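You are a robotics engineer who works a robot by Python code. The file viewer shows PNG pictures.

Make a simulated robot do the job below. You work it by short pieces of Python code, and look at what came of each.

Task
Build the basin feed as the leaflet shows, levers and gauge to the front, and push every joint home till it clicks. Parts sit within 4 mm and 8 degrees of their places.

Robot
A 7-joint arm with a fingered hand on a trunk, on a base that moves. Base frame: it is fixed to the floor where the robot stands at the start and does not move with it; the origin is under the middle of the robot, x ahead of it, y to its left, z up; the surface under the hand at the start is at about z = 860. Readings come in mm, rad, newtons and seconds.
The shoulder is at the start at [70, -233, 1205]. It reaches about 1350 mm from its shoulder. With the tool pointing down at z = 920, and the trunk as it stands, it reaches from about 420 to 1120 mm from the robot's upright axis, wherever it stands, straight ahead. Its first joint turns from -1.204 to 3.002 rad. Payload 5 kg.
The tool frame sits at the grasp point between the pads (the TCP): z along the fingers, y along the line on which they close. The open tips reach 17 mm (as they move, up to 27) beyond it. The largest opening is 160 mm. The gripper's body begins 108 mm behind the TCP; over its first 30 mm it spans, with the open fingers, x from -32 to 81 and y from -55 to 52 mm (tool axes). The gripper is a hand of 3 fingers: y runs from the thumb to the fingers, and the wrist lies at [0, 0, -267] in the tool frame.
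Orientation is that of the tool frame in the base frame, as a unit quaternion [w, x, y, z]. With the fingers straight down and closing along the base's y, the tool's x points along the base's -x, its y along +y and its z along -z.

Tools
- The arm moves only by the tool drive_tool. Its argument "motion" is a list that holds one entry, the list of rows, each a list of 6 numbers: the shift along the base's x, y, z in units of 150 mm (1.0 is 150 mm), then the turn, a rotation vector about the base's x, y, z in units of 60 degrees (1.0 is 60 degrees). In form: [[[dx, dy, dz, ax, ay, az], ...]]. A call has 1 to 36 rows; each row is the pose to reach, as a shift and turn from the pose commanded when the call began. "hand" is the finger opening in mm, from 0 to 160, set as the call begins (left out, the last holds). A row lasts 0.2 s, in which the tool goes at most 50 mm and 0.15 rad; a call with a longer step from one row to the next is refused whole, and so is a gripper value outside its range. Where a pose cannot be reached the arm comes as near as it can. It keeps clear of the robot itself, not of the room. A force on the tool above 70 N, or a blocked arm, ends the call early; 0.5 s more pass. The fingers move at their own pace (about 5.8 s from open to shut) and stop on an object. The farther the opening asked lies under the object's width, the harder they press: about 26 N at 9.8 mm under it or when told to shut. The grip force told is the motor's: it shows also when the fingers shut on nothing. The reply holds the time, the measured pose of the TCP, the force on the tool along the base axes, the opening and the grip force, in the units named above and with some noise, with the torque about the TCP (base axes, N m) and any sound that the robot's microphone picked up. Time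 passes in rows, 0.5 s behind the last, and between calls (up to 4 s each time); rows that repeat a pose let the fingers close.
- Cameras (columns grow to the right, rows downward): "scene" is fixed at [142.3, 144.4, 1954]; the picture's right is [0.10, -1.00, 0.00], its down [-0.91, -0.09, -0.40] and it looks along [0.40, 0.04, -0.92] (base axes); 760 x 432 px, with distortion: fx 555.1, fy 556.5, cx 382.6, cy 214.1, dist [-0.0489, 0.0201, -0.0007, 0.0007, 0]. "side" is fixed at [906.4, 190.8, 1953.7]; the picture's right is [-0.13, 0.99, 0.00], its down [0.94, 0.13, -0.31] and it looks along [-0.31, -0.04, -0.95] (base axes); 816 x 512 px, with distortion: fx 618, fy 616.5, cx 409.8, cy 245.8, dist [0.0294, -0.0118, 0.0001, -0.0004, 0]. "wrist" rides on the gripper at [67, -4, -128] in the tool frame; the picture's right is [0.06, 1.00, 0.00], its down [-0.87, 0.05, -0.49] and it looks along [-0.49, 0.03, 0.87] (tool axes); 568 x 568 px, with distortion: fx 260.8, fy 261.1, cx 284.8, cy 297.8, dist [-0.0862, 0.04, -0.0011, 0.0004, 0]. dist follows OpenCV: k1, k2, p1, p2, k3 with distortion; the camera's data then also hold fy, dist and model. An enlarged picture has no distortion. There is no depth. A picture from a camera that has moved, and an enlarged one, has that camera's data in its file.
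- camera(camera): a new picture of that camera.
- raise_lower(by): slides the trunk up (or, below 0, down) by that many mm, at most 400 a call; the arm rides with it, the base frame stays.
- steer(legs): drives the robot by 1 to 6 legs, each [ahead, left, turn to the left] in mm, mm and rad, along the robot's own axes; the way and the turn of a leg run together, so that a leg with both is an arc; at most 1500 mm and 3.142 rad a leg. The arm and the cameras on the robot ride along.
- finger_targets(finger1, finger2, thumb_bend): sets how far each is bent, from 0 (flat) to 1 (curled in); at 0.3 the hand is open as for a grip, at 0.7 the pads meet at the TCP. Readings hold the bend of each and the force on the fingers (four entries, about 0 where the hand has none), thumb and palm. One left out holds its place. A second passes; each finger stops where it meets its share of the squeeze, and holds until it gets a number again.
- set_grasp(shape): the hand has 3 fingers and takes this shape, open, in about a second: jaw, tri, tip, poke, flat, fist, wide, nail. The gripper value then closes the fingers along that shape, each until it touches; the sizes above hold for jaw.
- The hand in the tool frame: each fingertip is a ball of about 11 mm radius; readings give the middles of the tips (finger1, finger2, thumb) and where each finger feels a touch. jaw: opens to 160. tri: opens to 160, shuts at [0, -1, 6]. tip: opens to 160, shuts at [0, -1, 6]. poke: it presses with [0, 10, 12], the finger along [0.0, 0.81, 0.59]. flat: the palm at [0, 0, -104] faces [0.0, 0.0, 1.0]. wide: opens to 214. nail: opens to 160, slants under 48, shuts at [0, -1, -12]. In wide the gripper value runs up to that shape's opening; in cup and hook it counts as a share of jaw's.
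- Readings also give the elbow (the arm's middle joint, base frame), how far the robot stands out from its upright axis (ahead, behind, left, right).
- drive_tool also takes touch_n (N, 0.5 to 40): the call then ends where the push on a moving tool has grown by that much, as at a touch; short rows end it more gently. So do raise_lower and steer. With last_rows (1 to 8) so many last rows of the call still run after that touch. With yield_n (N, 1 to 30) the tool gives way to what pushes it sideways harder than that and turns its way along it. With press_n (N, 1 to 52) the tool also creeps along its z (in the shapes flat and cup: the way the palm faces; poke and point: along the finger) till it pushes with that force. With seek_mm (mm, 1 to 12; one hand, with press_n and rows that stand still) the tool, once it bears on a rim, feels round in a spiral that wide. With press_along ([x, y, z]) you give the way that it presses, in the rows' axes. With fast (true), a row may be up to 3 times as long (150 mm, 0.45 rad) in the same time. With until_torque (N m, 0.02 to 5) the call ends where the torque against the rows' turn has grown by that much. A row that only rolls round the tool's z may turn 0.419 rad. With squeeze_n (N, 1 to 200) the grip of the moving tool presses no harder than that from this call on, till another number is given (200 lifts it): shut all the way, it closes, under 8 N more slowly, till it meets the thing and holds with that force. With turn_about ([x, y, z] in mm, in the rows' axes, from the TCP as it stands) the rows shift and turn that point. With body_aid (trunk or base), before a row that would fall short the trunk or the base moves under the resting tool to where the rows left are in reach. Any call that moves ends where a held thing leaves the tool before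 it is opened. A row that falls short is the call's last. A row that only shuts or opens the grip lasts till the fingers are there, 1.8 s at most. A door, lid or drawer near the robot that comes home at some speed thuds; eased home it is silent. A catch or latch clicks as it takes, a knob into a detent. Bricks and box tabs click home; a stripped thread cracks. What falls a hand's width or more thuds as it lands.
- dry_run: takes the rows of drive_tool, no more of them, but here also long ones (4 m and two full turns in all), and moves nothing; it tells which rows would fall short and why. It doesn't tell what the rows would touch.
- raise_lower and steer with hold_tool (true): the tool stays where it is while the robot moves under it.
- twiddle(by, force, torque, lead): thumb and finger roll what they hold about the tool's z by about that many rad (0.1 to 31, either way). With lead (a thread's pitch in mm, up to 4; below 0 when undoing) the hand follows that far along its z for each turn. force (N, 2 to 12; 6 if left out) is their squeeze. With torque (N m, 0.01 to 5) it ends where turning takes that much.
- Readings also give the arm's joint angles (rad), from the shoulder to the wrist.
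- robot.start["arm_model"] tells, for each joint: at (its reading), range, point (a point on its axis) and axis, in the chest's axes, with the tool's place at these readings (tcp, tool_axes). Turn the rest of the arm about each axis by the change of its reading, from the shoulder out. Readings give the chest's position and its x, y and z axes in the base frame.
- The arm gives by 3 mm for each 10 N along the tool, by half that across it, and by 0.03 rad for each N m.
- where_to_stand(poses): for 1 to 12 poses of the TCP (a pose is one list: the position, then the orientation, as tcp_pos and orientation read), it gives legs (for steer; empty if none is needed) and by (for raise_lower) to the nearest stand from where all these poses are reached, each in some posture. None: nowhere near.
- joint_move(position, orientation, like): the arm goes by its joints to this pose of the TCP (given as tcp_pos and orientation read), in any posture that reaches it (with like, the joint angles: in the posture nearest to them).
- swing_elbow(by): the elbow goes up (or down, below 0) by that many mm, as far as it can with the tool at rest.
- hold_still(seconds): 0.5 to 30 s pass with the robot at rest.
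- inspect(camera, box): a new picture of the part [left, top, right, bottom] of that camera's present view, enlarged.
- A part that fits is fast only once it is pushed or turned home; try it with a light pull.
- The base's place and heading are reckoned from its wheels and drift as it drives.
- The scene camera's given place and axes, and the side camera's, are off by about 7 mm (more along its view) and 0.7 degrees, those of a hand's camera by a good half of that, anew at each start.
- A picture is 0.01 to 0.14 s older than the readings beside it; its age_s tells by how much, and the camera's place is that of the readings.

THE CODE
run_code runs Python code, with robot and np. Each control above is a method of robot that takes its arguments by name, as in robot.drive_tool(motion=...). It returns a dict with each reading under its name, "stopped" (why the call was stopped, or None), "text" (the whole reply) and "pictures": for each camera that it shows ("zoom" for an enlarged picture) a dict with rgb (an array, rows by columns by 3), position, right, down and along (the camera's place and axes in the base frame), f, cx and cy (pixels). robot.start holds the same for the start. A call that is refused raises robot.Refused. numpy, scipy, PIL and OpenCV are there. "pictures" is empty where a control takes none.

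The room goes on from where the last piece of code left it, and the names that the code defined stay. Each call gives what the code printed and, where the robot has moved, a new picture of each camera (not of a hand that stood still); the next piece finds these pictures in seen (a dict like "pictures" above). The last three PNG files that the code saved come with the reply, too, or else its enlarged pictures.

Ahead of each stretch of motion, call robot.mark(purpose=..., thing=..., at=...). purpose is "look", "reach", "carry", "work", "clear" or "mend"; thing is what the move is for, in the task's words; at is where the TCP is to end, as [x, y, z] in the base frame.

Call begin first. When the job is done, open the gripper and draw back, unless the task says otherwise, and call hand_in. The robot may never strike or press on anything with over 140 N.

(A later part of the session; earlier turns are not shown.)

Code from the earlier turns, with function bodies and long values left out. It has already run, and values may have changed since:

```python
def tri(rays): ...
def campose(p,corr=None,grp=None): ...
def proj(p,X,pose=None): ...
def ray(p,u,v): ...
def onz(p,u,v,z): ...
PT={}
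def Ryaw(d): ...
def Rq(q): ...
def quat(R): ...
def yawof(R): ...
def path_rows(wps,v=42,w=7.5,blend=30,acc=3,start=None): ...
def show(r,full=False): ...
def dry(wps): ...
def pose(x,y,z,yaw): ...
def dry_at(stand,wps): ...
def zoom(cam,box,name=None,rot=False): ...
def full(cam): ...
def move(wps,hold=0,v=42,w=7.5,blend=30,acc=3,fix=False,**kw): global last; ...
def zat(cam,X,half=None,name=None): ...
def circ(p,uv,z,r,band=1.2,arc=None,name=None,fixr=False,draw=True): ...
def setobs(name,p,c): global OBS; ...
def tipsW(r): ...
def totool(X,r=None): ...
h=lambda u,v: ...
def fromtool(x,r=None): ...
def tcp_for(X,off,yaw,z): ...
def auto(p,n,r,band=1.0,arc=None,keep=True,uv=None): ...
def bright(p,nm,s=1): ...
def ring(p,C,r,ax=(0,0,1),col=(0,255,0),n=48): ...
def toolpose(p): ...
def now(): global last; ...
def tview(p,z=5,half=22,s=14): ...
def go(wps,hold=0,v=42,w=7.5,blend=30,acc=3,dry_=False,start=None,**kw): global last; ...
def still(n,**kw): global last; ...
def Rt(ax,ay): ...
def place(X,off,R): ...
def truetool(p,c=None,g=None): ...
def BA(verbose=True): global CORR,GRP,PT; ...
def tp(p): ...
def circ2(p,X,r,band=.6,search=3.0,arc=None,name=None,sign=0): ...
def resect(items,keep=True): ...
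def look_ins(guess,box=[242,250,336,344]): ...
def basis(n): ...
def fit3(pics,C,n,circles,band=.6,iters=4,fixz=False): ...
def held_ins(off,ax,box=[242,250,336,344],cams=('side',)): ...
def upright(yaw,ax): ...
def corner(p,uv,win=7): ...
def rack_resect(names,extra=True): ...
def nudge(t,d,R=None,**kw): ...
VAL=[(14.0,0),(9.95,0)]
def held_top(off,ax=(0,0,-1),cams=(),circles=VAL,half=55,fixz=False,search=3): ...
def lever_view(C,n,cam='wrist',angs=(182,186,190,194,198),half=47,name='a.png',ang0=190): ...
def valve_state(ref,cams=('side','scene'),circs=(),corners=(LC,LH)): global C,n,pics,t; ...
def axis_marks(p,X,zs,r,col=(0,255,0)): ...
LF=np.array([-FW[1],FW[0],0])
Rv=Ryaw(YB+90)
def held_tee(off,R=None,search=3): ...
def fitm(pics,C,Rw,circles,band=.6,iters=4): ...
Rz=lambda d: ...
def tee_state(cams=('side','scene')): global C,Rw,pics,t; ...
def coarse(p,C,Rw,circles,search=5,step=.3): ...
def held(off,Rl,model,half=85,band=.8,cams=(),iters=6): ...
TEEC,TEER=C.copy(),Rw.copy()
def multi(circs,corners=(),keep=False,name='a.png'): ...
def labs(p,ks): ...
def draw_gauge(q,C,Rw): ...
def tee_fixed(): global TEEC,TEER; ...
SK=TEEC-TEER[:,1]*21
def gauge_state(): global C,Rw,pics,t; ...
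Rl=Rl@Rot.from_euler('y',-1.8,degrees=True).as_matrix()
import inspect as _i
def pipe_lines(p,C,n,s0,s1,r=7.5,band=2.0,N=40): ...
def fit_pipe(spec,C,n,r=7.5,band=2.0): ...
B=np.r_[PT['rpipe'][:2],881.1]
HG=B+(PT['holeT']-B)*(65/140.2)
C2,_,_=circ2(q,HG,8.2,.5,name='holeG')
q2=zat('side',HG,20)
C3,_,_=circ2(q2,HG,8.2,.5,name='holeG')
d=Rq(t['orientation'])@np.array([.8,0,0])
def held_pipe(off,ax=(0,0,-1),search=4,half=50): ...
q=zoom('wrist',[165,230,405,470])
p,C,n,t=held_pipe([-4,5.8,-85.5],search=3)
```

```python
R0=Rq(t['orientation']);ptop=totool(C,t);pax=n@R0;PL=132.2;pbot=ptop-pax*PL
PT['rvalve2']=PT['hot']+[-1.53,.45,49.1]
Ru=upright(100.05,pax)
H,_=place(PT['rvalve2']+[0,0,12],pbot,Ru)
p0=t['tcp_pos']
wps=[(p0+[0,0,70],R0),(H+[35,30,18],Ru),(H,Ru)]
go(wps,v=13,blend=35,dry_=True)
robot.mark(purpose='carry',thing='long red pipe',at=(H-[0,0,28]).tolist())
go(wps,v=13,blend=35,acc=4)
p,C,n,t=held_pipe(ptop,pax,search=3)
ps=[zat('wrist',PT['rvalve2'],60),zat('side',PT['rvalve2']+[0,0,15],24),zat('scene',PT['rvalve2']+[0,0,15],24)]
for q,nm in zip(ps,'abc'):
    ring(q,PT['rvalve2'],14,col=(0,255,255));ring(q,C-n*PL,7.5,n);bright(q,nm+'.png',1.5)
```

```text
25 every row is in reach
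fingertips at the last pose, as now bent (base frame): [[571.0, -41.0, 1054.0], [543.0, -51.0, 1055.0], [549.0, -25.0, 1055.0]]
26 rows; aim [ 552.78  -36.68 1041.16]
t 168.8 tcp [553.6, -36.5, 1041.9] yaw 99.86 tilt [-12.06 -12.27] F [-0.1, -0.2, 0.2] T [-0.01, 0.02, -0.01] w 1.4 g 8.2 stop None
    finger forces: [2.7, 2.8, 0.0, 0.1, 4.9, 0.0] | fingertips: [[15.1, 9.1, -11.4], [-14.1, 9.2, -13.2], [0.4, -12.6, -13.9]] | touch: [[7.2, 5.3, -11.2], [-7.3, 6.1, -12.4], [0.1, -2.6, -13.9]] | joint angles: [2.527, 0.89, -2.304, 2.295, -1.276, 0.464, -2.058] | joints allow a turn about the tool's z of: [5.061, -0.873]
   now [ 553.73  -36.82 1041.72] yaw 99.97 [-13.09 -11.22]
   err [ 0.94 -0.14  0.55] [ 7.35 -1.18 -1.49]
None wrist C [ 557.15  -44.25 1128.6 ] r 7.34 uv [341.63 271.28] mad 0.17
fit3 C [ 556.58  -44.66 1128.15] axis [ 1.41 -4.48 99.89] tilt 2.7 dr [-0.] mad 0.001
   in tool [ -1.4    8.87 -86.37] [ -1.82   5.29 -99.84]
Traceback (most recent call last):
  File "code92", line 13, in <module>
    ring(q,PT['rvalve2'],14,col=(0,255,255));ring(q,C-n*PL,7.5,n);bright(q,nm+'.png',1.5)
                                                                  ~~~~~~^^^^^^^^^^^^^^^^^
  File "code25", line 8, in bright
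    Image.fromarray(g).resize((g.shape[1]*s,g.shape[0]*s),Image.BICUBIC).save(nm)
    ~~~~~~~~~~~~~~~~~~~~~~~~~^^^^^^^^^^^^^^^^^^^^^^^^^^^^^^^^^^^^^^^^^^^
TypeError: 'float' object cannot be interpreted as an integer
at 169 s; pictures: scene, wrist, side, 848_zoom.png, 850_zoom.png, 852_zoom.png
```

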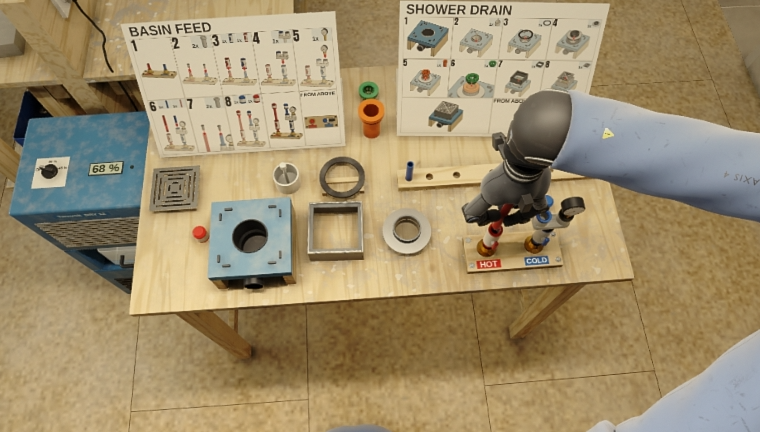

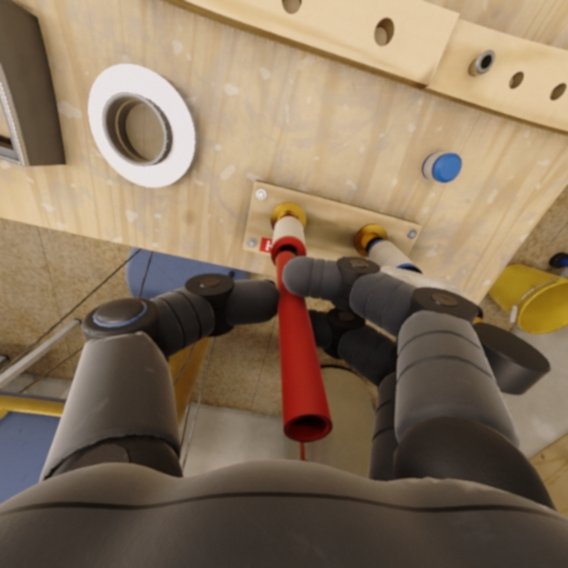

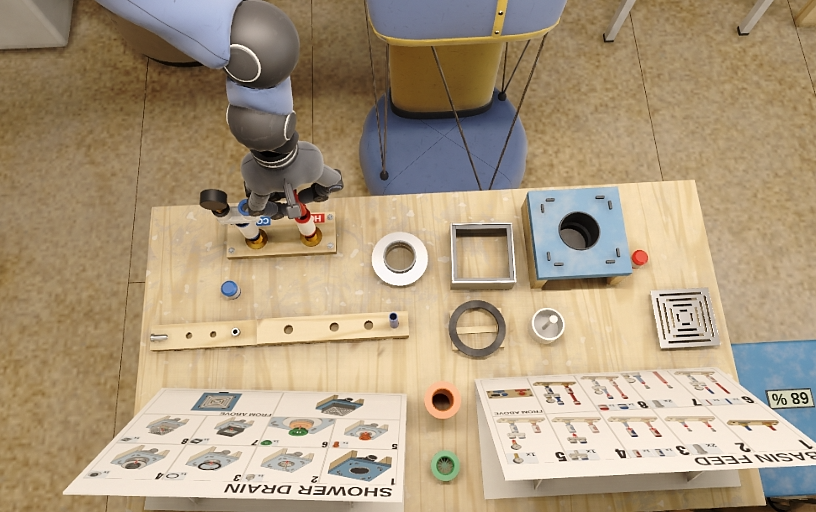

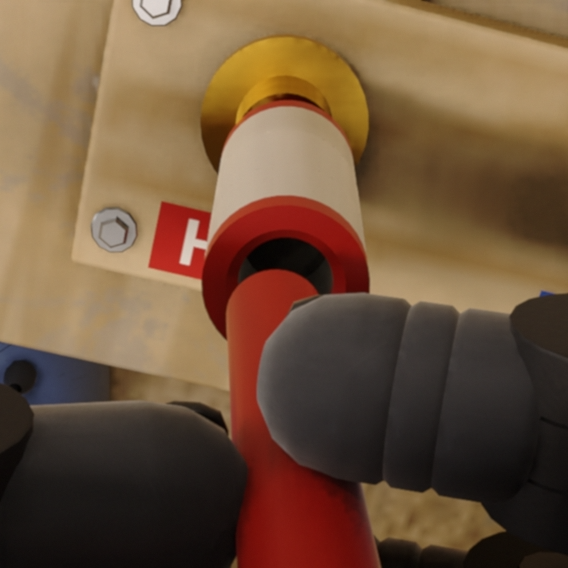

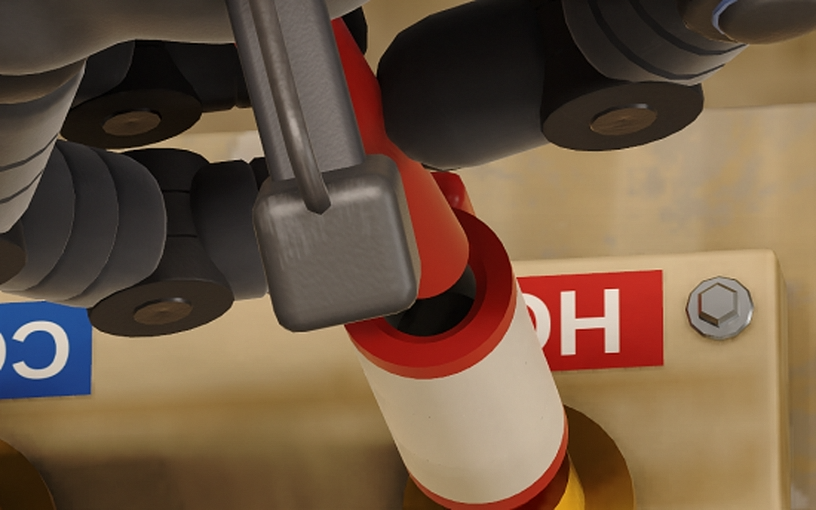

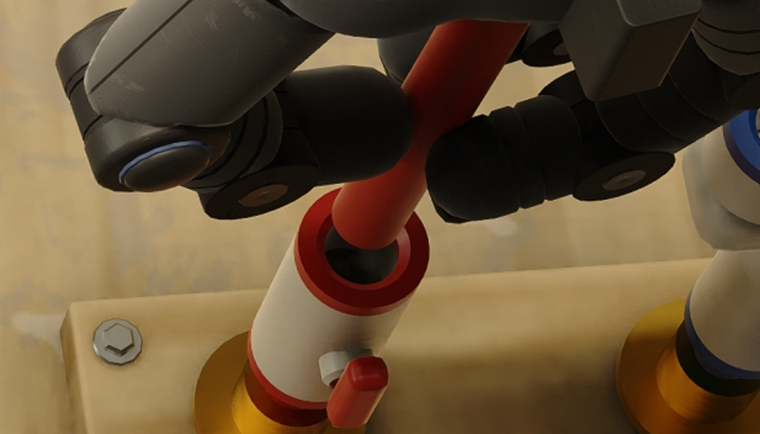

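```python
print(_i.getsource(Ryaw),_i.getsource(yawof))
R0=np.diag([-1.,1,-1]);print(np.abs(Ryaw(100.05)-Rv).max())
import types,dis
G={}
def _names(co):
    s={i.argval for i in dis.get_instructions(co) if i.opname=='LOAD_GLOBAL'}
    for c in co.co_consts:
        if isinstance(c,types.CodeType): s|=_names(c)
    return s
_g=globals()
for k_,f_ in list(_g.items()):
    if isinstance(f_,types.FunctionType) and f_.__code__.co_filename.startswith('code'):
        for nn_ in _names(f_.__code__):
            if nn_ in _g and not callable(_g[nn_]) and not isinstance(_g[nn_],types.ModuleType): G.setdefault(nn_,[]).append(k_)
print({k:v[:6] for k,v in G.items()})
t=now()
ps=[zat('side',TEEC,30),zat('scene',TEEC,30)]
for q,nm in zip(ps,'ab'):
    ring(q,TEEC+21*TEER[:,1],14,col=(255,0,0));draw_gauge(q,SK+[-1.14,0,33.2],Rq([0.010163,0.765929,-0.642779,-0.009241])@Rl);bright(q,nm+'.png',2)
```

```text
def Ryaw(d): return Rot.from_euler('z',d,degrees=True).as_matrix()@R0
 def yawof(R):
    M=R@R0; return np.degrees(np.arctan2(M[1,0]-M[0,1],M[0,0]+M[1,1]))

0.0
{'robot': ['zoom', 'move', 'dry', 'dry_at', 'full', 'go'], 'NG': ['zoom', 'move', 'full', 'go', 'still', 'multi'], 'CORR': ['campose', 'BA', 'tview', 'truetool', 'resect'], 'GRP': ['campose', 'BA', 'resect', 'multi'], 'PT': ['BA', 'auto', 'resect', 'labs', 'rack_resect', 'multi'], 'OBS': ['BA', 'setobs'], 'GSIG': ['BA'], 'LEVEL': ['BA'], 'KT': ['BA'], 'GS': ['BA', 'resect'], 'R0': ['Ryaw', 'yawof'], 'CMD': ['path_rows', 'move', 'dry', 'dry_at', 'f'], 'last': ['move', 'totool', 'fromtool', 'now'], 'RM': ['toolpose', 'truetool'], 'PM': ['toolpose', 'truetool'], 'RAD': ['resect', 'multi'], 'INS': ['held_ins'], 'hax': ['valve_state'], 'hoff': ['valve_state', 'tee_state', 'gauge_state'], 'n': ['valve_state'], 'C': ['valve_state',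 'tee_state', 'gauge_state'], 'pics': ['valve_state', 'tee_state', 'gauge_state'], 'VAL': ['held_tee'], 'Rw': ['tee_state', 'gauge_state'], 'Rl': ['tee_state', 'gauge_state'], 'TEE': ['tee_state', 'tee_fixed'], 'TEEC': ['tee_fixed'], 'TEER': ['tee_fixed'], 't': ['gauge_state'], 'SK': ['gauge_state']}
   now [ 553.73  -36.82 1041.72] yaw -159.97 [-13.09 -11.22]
at 169 s; pictures: a.png, b.png
```

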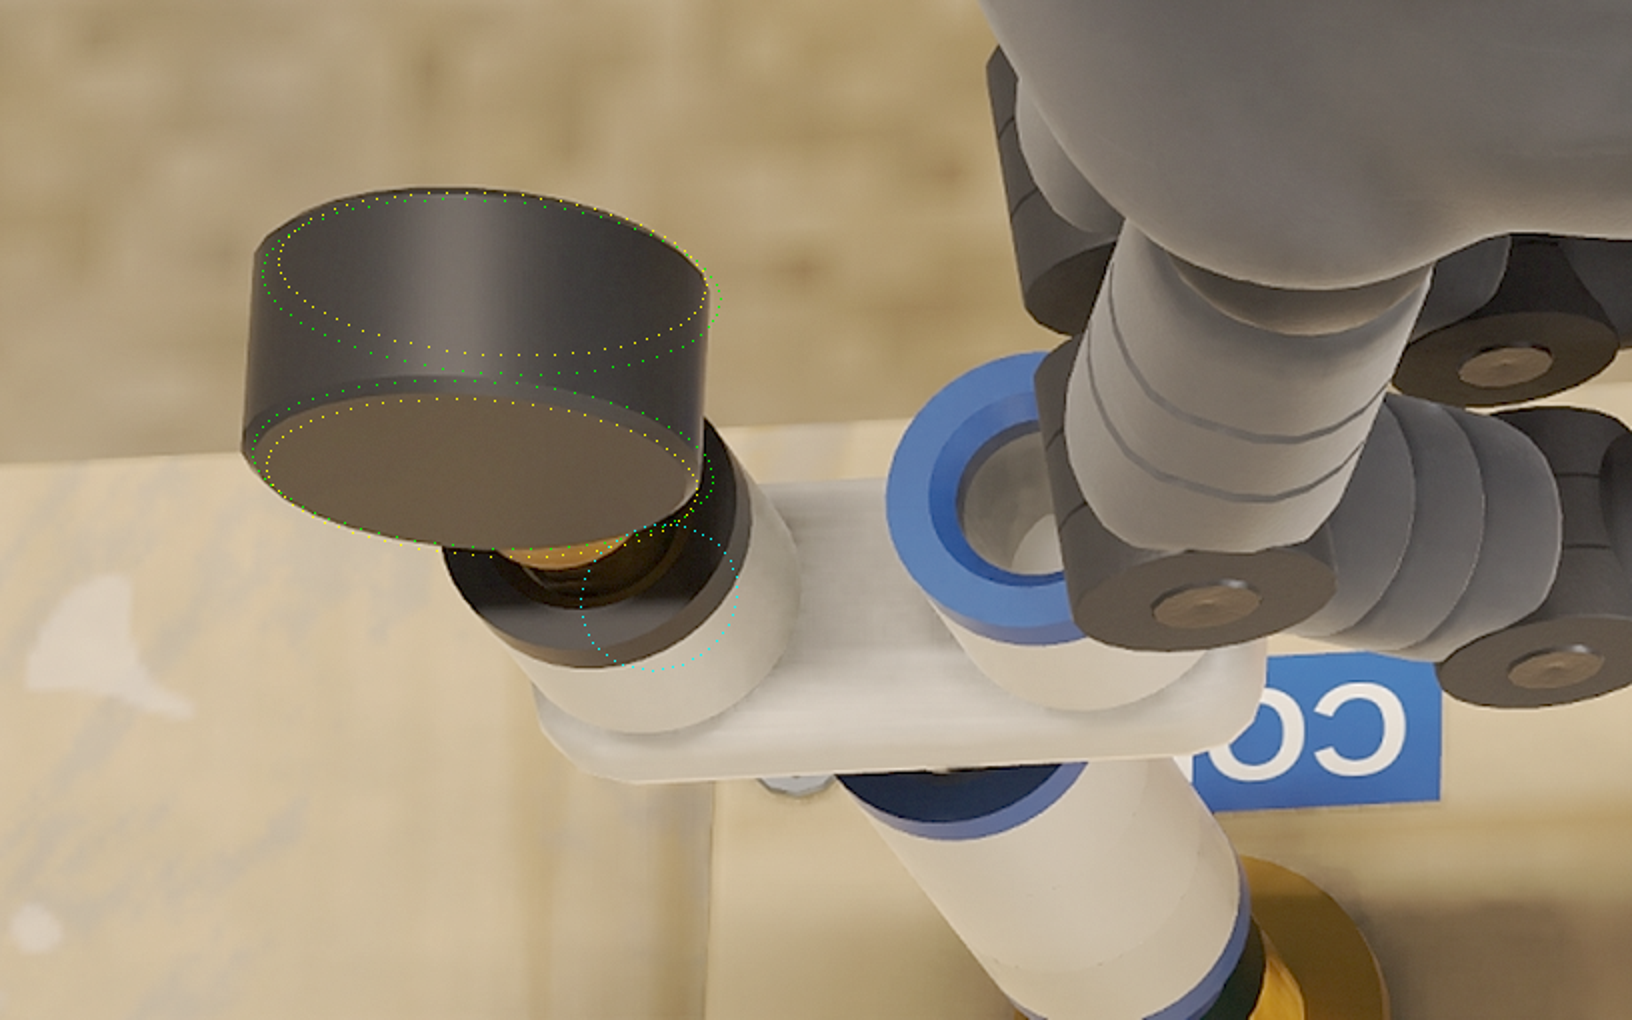

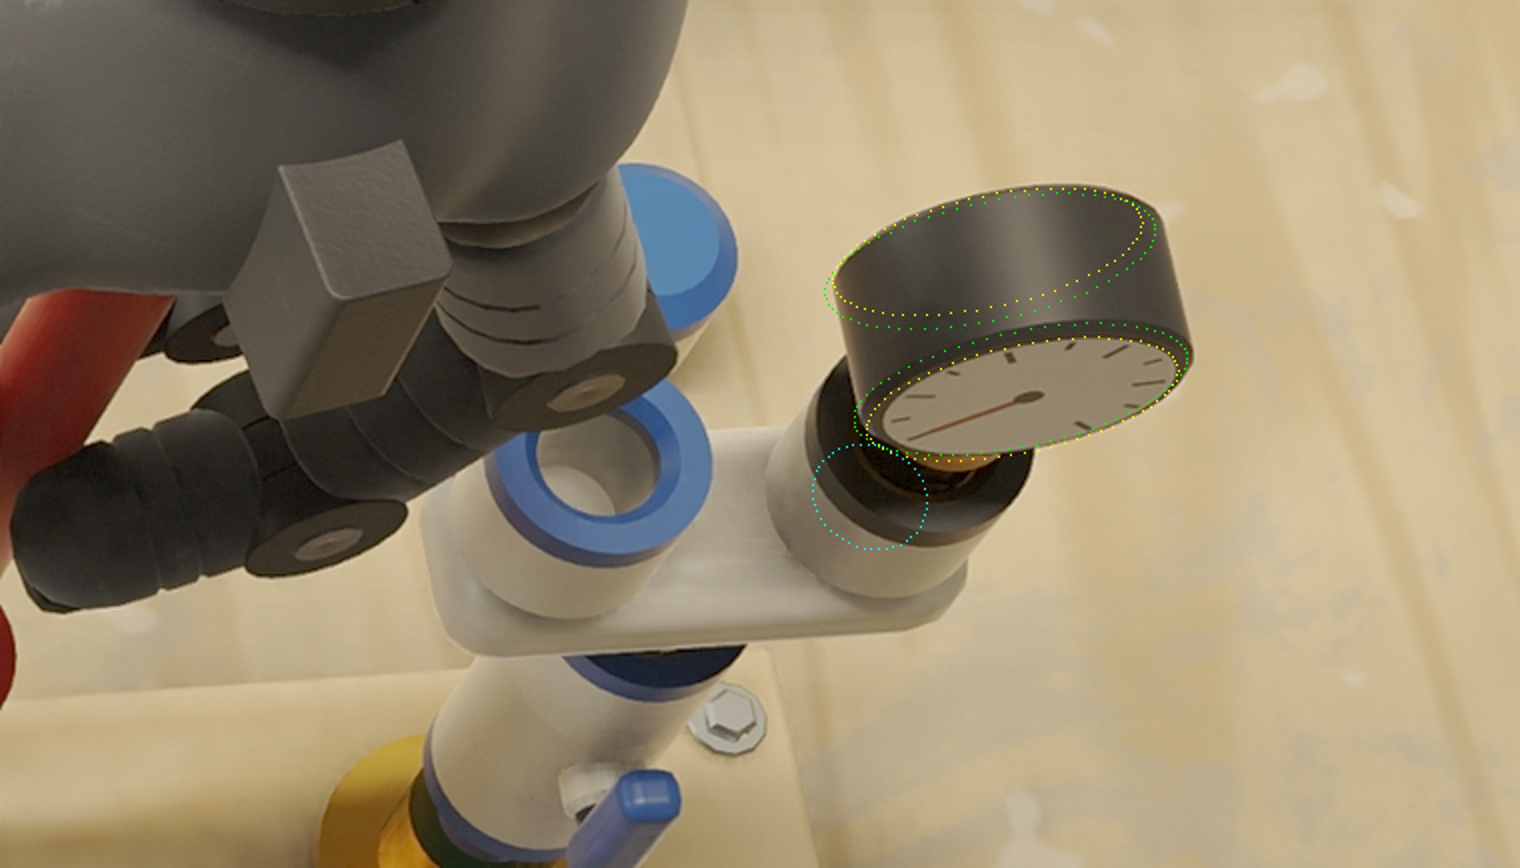

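```python
t=multi(['bcap','ins1','holeT'])
p,C,n,t=held_pipe([-1.4,8.87,-86.37],[-.0182,.0529,-.9984],search=1)
ptop=totool(C,t);pax=n@Rq(t['orientation']);pbot=ptop-pax*PL
qs=[zat('wrist',PT['rvalve2'],50),zat('scene',PT['rvalve2'],18)]
Cv,nv=fit3(qs,PT['rvalve2'],[-.027,.01,1],VAL,fixz=True)
print(Cv-PT['hot'])
q1=zat('scene',PT['rvalve2']+[0,0,15],24);q2=zat('side',PT['rvalve2']+[0,0,15],24)
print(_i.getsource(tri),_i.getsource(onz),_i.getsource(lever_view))
Ru=upright(112,pax)
H,_=place(Cv+[0,0,6],pbot,Ru)
print(yawof(Ru),H)
go([(H,Ru)],v=10,w=7,dry_=True,start=t)
for q,nm in zip(qs,'ab'): bright(q,nm+'.png',1)
```

```text
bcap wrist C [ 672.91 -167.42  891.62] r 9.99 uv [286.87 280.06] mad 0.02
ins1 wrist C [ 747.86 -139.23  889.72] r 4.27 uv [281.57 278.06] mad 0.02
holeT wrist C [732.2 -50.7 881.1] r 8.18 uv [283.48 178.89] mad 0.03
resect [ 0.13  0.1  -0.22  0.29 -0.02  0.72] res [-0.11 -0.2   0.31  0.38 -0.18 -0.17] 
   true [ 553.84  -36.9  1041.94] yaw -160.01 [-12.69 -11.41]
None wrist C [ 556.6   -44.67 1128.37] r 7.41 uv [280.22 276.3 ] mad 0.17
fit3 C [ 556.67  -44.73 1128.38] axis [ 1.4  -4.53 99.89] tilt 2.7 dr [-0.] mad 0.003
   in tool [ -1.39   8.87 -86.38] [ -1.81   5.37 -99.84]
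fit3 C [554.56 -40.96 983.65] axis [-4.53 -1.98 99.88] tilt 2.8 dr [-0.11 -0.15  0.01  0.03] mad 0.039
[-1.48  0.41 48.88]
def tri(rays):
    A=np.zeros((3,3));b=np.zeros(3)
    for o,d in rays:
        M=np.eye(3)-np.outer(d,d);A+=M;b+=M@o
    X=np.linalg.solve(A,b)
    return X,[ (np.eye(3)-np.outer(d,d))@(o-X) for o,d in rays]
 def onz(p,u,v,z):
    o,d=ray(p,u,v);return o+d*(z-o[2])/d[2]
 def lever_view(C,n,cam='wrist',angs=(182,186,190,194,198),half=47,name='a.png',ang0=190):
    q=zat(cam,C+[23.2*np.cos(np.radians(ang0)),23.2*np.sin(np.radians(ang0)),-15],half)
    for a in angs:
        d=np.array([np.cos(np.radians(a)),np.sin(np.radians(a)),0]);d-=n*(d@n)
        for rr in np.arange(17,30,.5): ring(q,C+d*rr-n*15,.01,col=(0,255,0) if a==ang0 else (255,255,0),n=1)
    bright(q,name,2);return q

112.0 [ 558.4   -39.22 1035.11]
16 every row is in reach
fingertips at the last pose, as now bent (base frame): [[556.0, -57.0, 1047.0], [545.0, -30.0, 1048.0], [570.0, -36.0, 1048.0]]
at 169 s; pictures: scene, wrist, side, a.png, b.png
```

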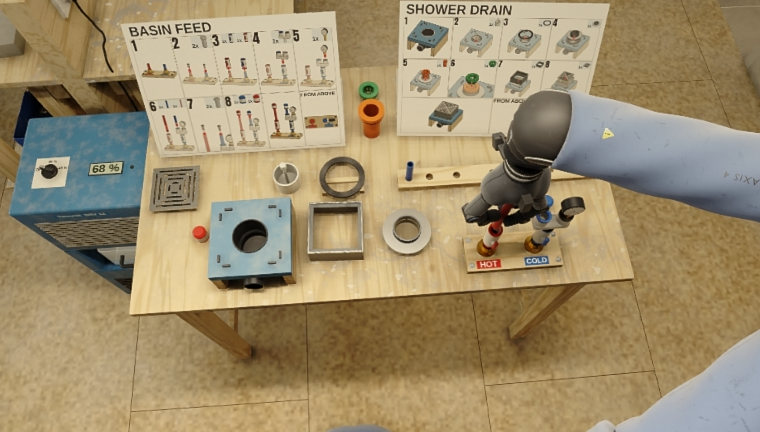

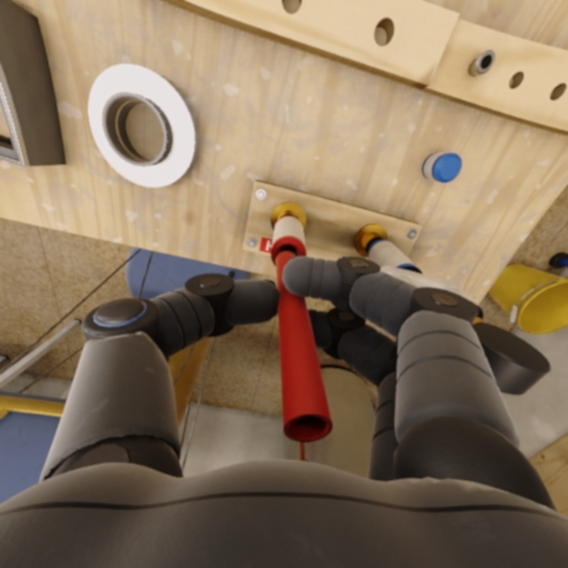

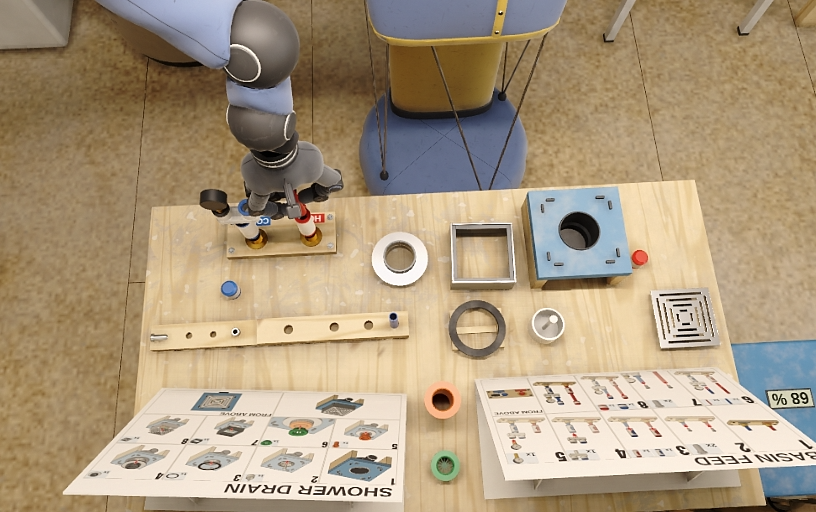

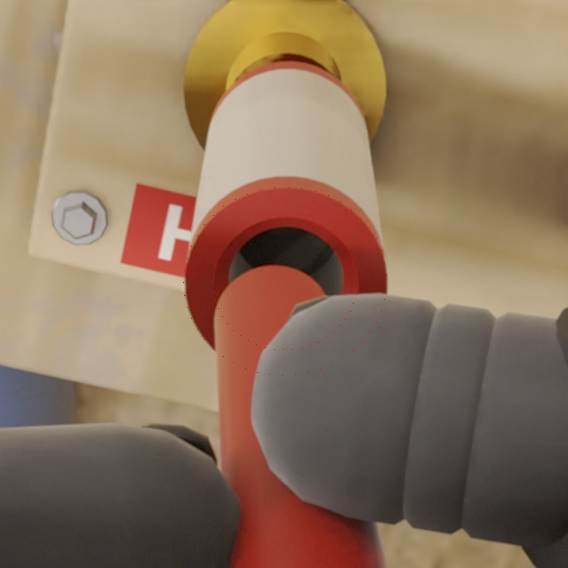

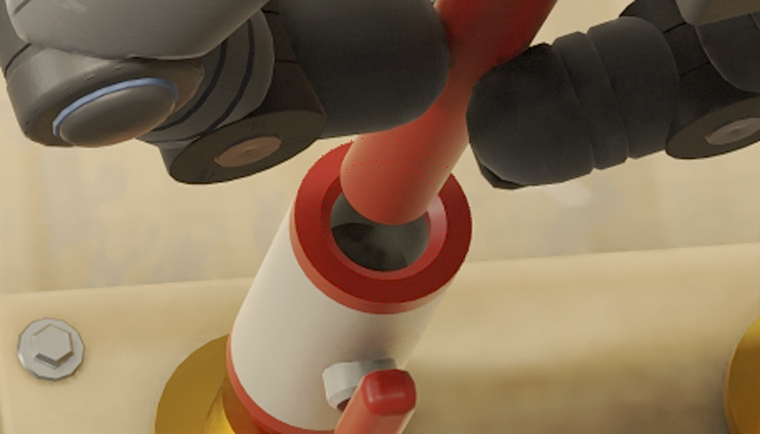

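```python
PT['rvalve2']=np.r_[Cv[:2],983.8]
Ru=upright(135,pax)
H,_=place(PT['rvalve2']+[0,0,6],pbot,Ru)
robot.mark(purpose='mend',thing='long red pipe',at=H.tolist())
go([(H,Ru)],v=10,w=7,start=t,hold=1)
def pipe_state(sock,refs=(['bcap','ins1','holeT'],),search=3,cams=('side','scene')):
    global t,ptop,pax,pbot,C,n
    t=multi(*refs)
    p,C,n,t=held_pipe(ptop,pax,search=search)
    ptop=totool(C,t);pax=n@Rq(t['orientation']);pbot=ptop-pax*PL
    print('tip-socket',C-n*PL-sock,'top-socket',C-sock)
    ps=[zoom('wrist',[165,230,405,470])]+[zat(c,sock+[0,0,15],24) for c in cams]
    for q,nm in zip(ps,'abc'):
        ring(q,sock,14,col=(0,255,255));ring(q,C-n*PL,7.5,n);ring(q,C,7.5,n);bright(q,nm+'.png',2 if nm=='a' else 1)
pipe_state(PT['rvalve2'])
```

```text
13 rows; aim [ 557.41  -37.85 1035.26]
t 171.5 tcp [558.6, -39.0, 1034.5] yaw 135.29 tilt [-58.94 -27.65] F [0.5, 0.7, 0.1] T [-0.03, 0.02, 0.0] w 1.4 g 7.7 stop None
    finger forces: [2.7, 2.7, 0.1, 0.0, 4.9, 0.0] | fingertips: [[15.1, 9.1, -11.4], [-14.1, 9.2, -13.2], [0.4, -12.6, -13.9]] | touch: [[7.3, 6.4, -12.0], [-7.2, 5.5, -12.2], [0.0, -2.9, -13.4]] | joint angles: [2.485, 0.878, -2.29, 2.26, -1.3, 0.49, -0.958] | joints allow a turn about the tool's z of: [3.84, -1.92]
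   now [ 559.35  -36.72 1035.44] yaw 135.28 [-58.39 -25.59]
   err [1.94 1.14 0.19] [-0.15  7.72  4.71]
bcap wrist C [ 672.62 -167.    891.62] r 9.70 uv [278.28 -30.81] mad 0.03
ins1 wrist C [ 745.01 -139.2   889.72] r 3.92 uv [ 346.06 -493.24] mad 0.13
holeT wrist C [733.45 -50.6  881.1 ] r 8.20 uv [277.94 269.57] mad 0.02
resect [ 0.11  6.01 -4.27  4.45  2.06 -2.61] res [ -0.04   0.69  -1.15 -13.74  25.3    1.22] 
   true [ 557.54  -35.19 1041.89] yaw 135.47 [-55.36 -28.91]
None wrist C [ 555.13  -38.08 1128.65] r 7.52 uv [282.47 275.71] mad 0.02
fit3 C [ 555.23  -38.13 1128.73] axis [  0.31   0.22 100.  ] tilt 0.2 dr [-0.] mad 0.003
   in tool [ -1.25   8.87 -86.46] [ -1.85   5.57 -99.83]
tip-socket [ 0.26  2.54 12.73] top-socket [  0.67   2.83 144.93]
at 172 s; pictures: scene, wrist, side, a.png, b.png, c.png
```

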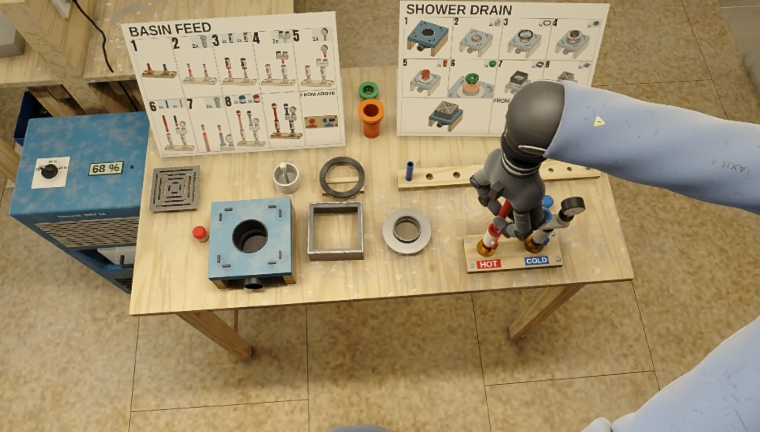

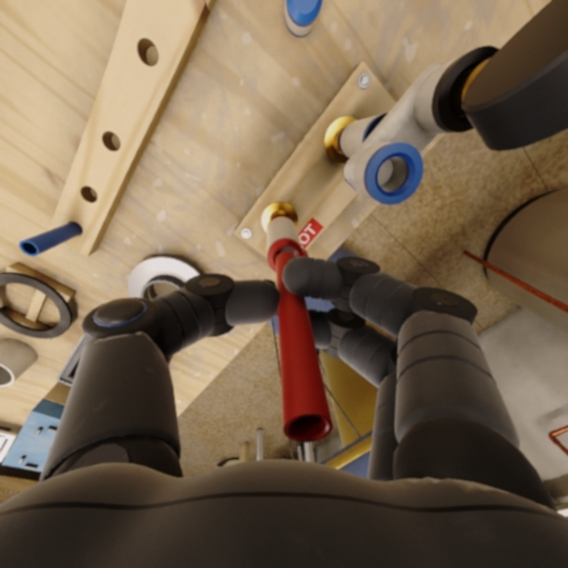

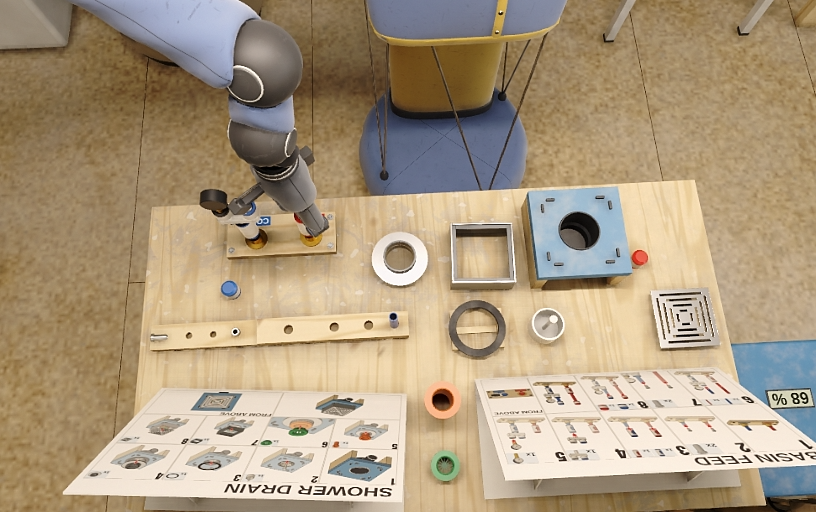

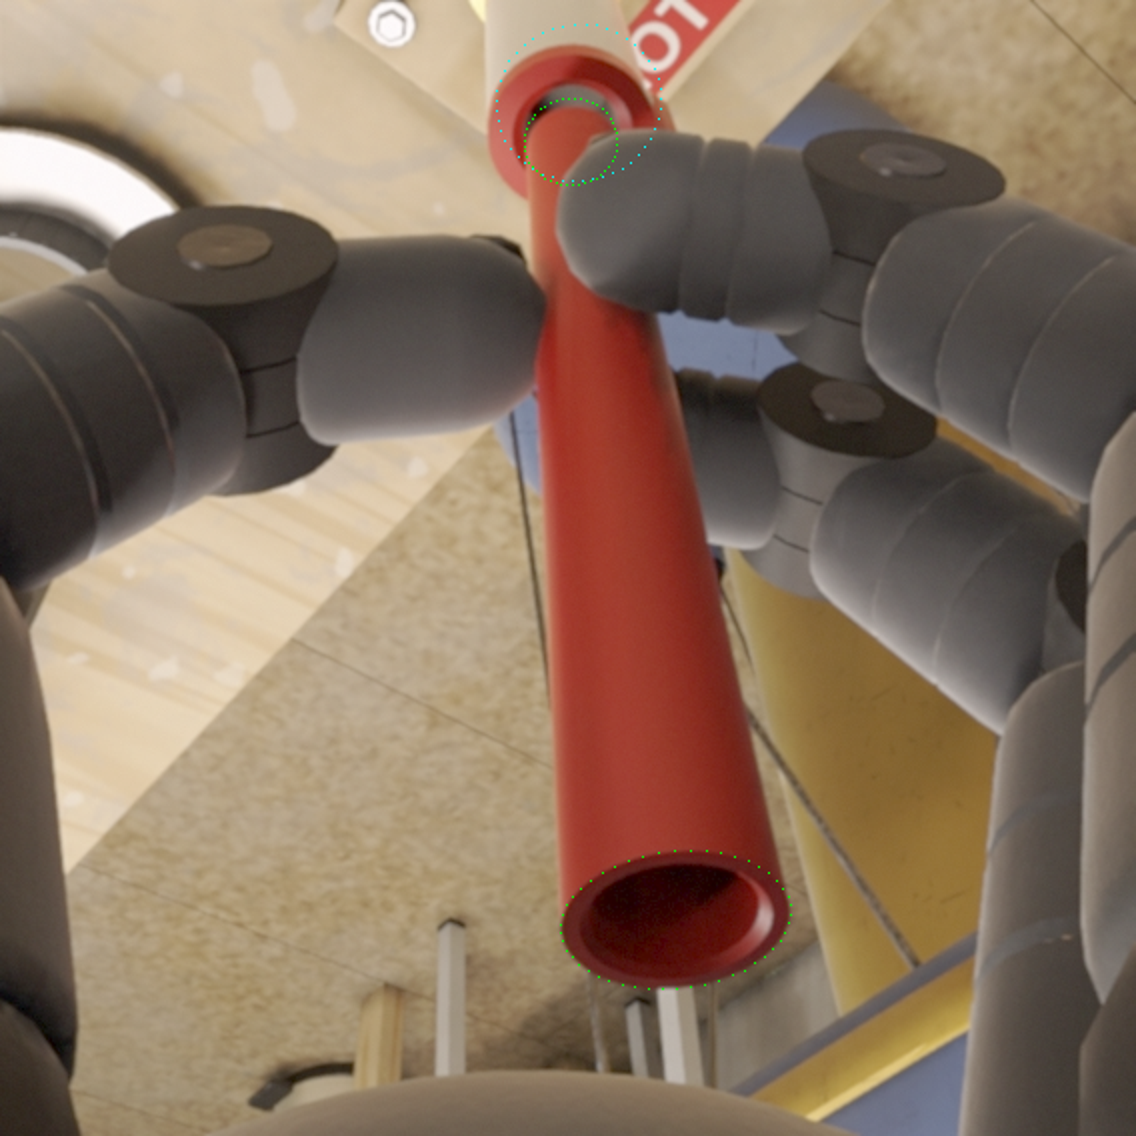

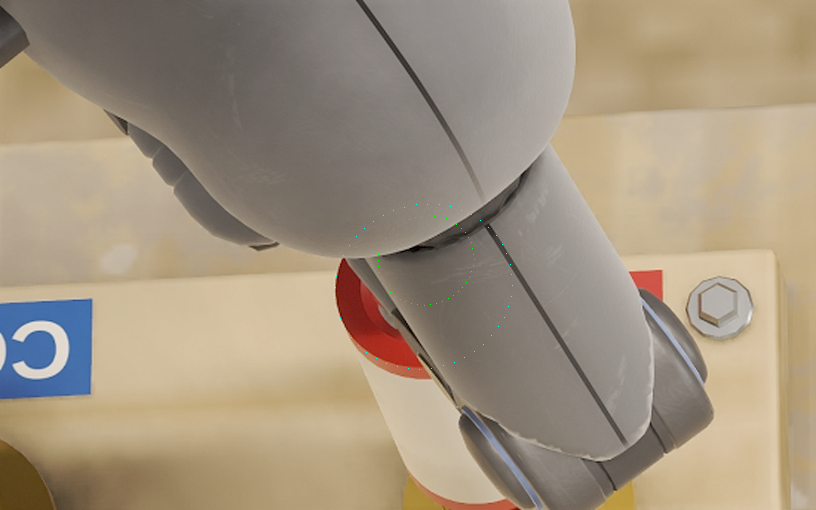

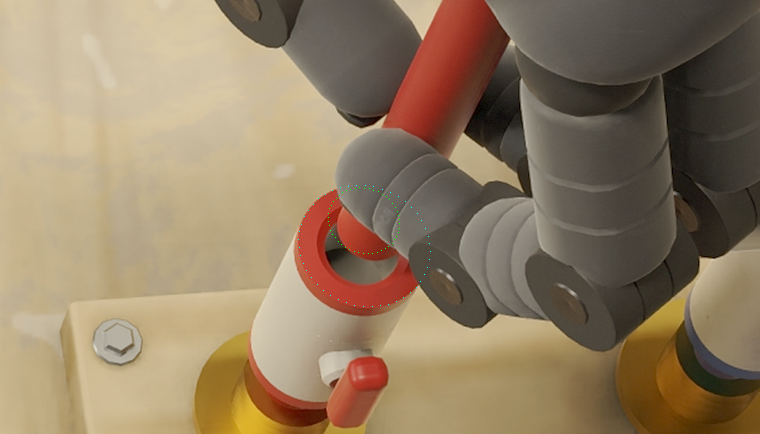

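```python
REF=(['holeT','bpipe'],[['Lh_fr','Lh_nr']])
pipe_state(PT['rvalve2'],REF,search=1)
qs=[zat('wrist',PT['rvalve2'],50),zat('scene',PT['rvalve2'],18)]
Cv,nv=fit3(qs,PT['rvalve2'],[-.027,.01,1],VAL,fixz=True)
print(Cv-PT['hot'])
BS=TEEC+21*TEER[:,1]
qs2=[zat('wrist',BS,50),zat('scene',BS,18)]
Cb,_,_=circ2(qs2[0],BS,14,search=3)
Cb,nb=fit3(qs2[:1],Cb,[0,0,1],VAL);print(Cb-BS,Cb-PT['cold']-21*LF)
bright(qs[1],'b.png',1)
```

```text
holeT wrist C [733.45 -50.6  881.1 ] r 8.20 uv [277.95 269.56] mad 0.02
bpipe wrist C [702.74 132.54 943.57] r 7.53 uv [159.34 279.41] mad 0.02
resect [ 0.52  0.12  0.18  1.69  5.74 -4.36] res [-0.26 -0.23  0.38  0.28] 
   true [ 558.46  -37.77 1035.3 ] yaw 135.66 [-58.96 -28.86]
resect [ 1.1  -0.39  0.57  1.4   3.8  -6.19] res [ 0.14 -0.12  0.15  0.49 -0.32 -0.4   0.1  -0.1 ] 
   true [ 558.41  -38.13 1034.75] yaw 135.69 [-57.48 -26.72]
None wrist C [ 556.3   -41.31 1121.59] r 7.53 uv [282.43 275.78] mad 0.02
fit3 C [ 556.28  -41.28 1121.58] axis [  0.55  -0.02 100.  ] tilt 0.3 dr [-0.] mad 0.003
   in tool [ -1.27   8.88 -86.45] [ -1.84   5.56 -99.83]
tip-socket [ 1.   -0.3   5.58] top-socket [  1.72  -0.32 137.78]
fit3 C [554.39 -40.92 983.88] axis [-2.97  0.95 99.95] tilt 1.8 dr [-0.02  0.01  0.03  0.02] mad 0.024
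[-1.65  0.46 49.1 ]
None wrist C [ 569.2  -119.82 1033.61] r 14.02 uv [291.57 294.06] mad 0.01
fit3 C [ 569.29 -119.75 1033.91] axis [ -0.44  -0.36 100.  ] tilt 0.3 dr [-0.01  0.01] mad 0.009
[-1.   -0.46  0.31] [-0.54 -0.45 99.15]
at 172 s; pictures: a.png, c.png, b.png
```

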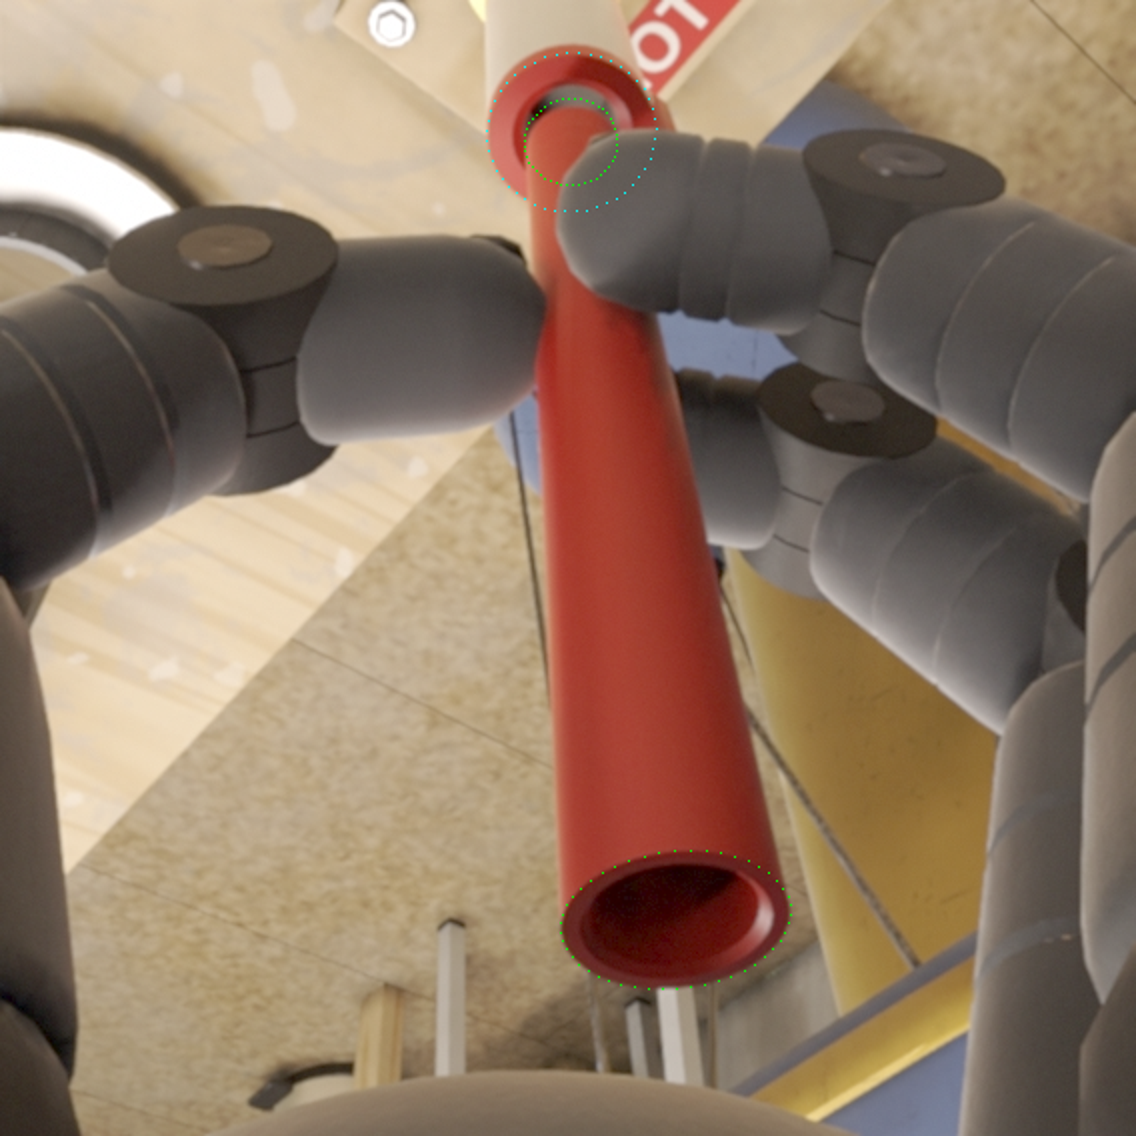

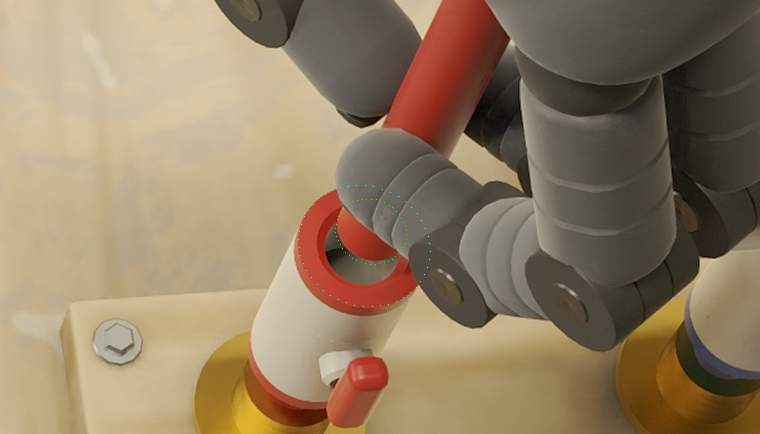

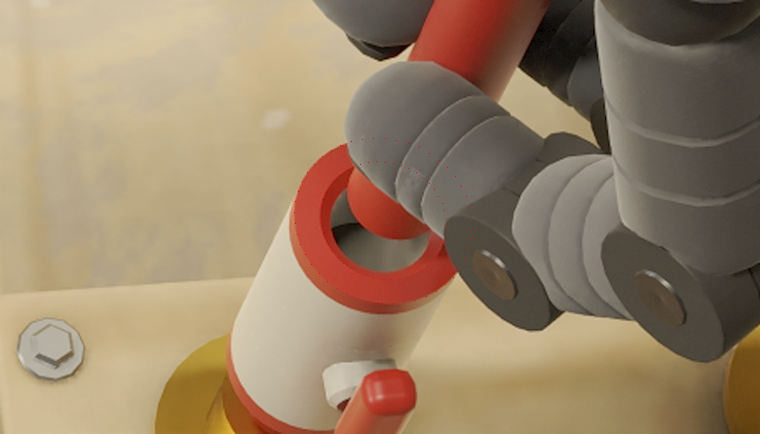

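```python
robot.mark(purpose='carry',thing='long red pipe',at=(t['tcp_pos']+[0,0,-23]).tolist())
nudge(t,[-.2,0,-23],v=4,touch_n=3)
pipe_state(PT['rvalve2'],REF,search=4)
```

```text
7 rows; aim [ 558.21  -38.13 1011.75]
t 173.2 tcp [557.0, -38.5, 1010.9] yaw 135.44 tilt [-58.87 -27.71] F [-0.5, -0.7, 0.0] T [0.03, -0.01, 0.02] w 1.4 g 7.6 stop None
    finger forces: [2.7, 2.7, 0.0, 0.0, 4.9, 0.0] | fingertips: [[15.1, 9.1, -11.4], [-14.1, 9.2, -13.2], [0.4, -12.6, -13.9]] | touch: [[6.8, 5.6, -12.4], [-7.2, 5.8, -13.7], [0.1, -2.4, -13.5]] | joint angles: [2.447, 0.885, -2.295, 2.271, -1.283, 0.447, -0.946] | joints allow a turn about the tool's z of: [3.84, -1.92]
   now [ 558.53  -37.66 1010.84] yaw 135.41 [-60.13 -25.84]
   err [ 0.32  0.47 -0.91] [ 0.58  2.51 -5.08]
holeT wrist C [732.58 -50.9  881.1 ] r 8.14 uv [285.11 230.08] mad 0.03
bpipe wrist C [700.7  130.33 943.57] r 7.51 uv [ 26.7  274.67] mad 0.03
resect [ 0.74  0.85 -0.84  0.22  0.45 -1.15] res [ 0.07 -0.22  0.02  0.37] 
   true [ 557.84  -38.04 1012.03] yaw 135.48 [-59.85 -25.86]
resect [ 0.69  0.96 -0.7   0.61  0.18 -0.84] res [ 0.2  -0.5   0.13  0.58 -0.34 -0.07  0.01  0.21] 
   true [ 557.81  -37.91 1011.93] yaw 135.45 [-59.5  -26.05]
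None wrist C [ 555.84  -41.12 1098.76] r 7.55 uv [282.78 275.73] mad 0.03
fit3 C [ 555.85  -41.11 1098.77] axis [  0.78  -0.02 100.  ] tilt 0.4 dr [-0.] mad 0.003
   in tool [ -1.24   8.89 -86.46] [ -1.85   5.49 -99.83]
tip-socket [  0.26  -0.13 -17.23] top-socket [  1.29  -0.15 114.97]
at 173 s; pictures: scene, wrist, side, a.png, b.png, c.png
```

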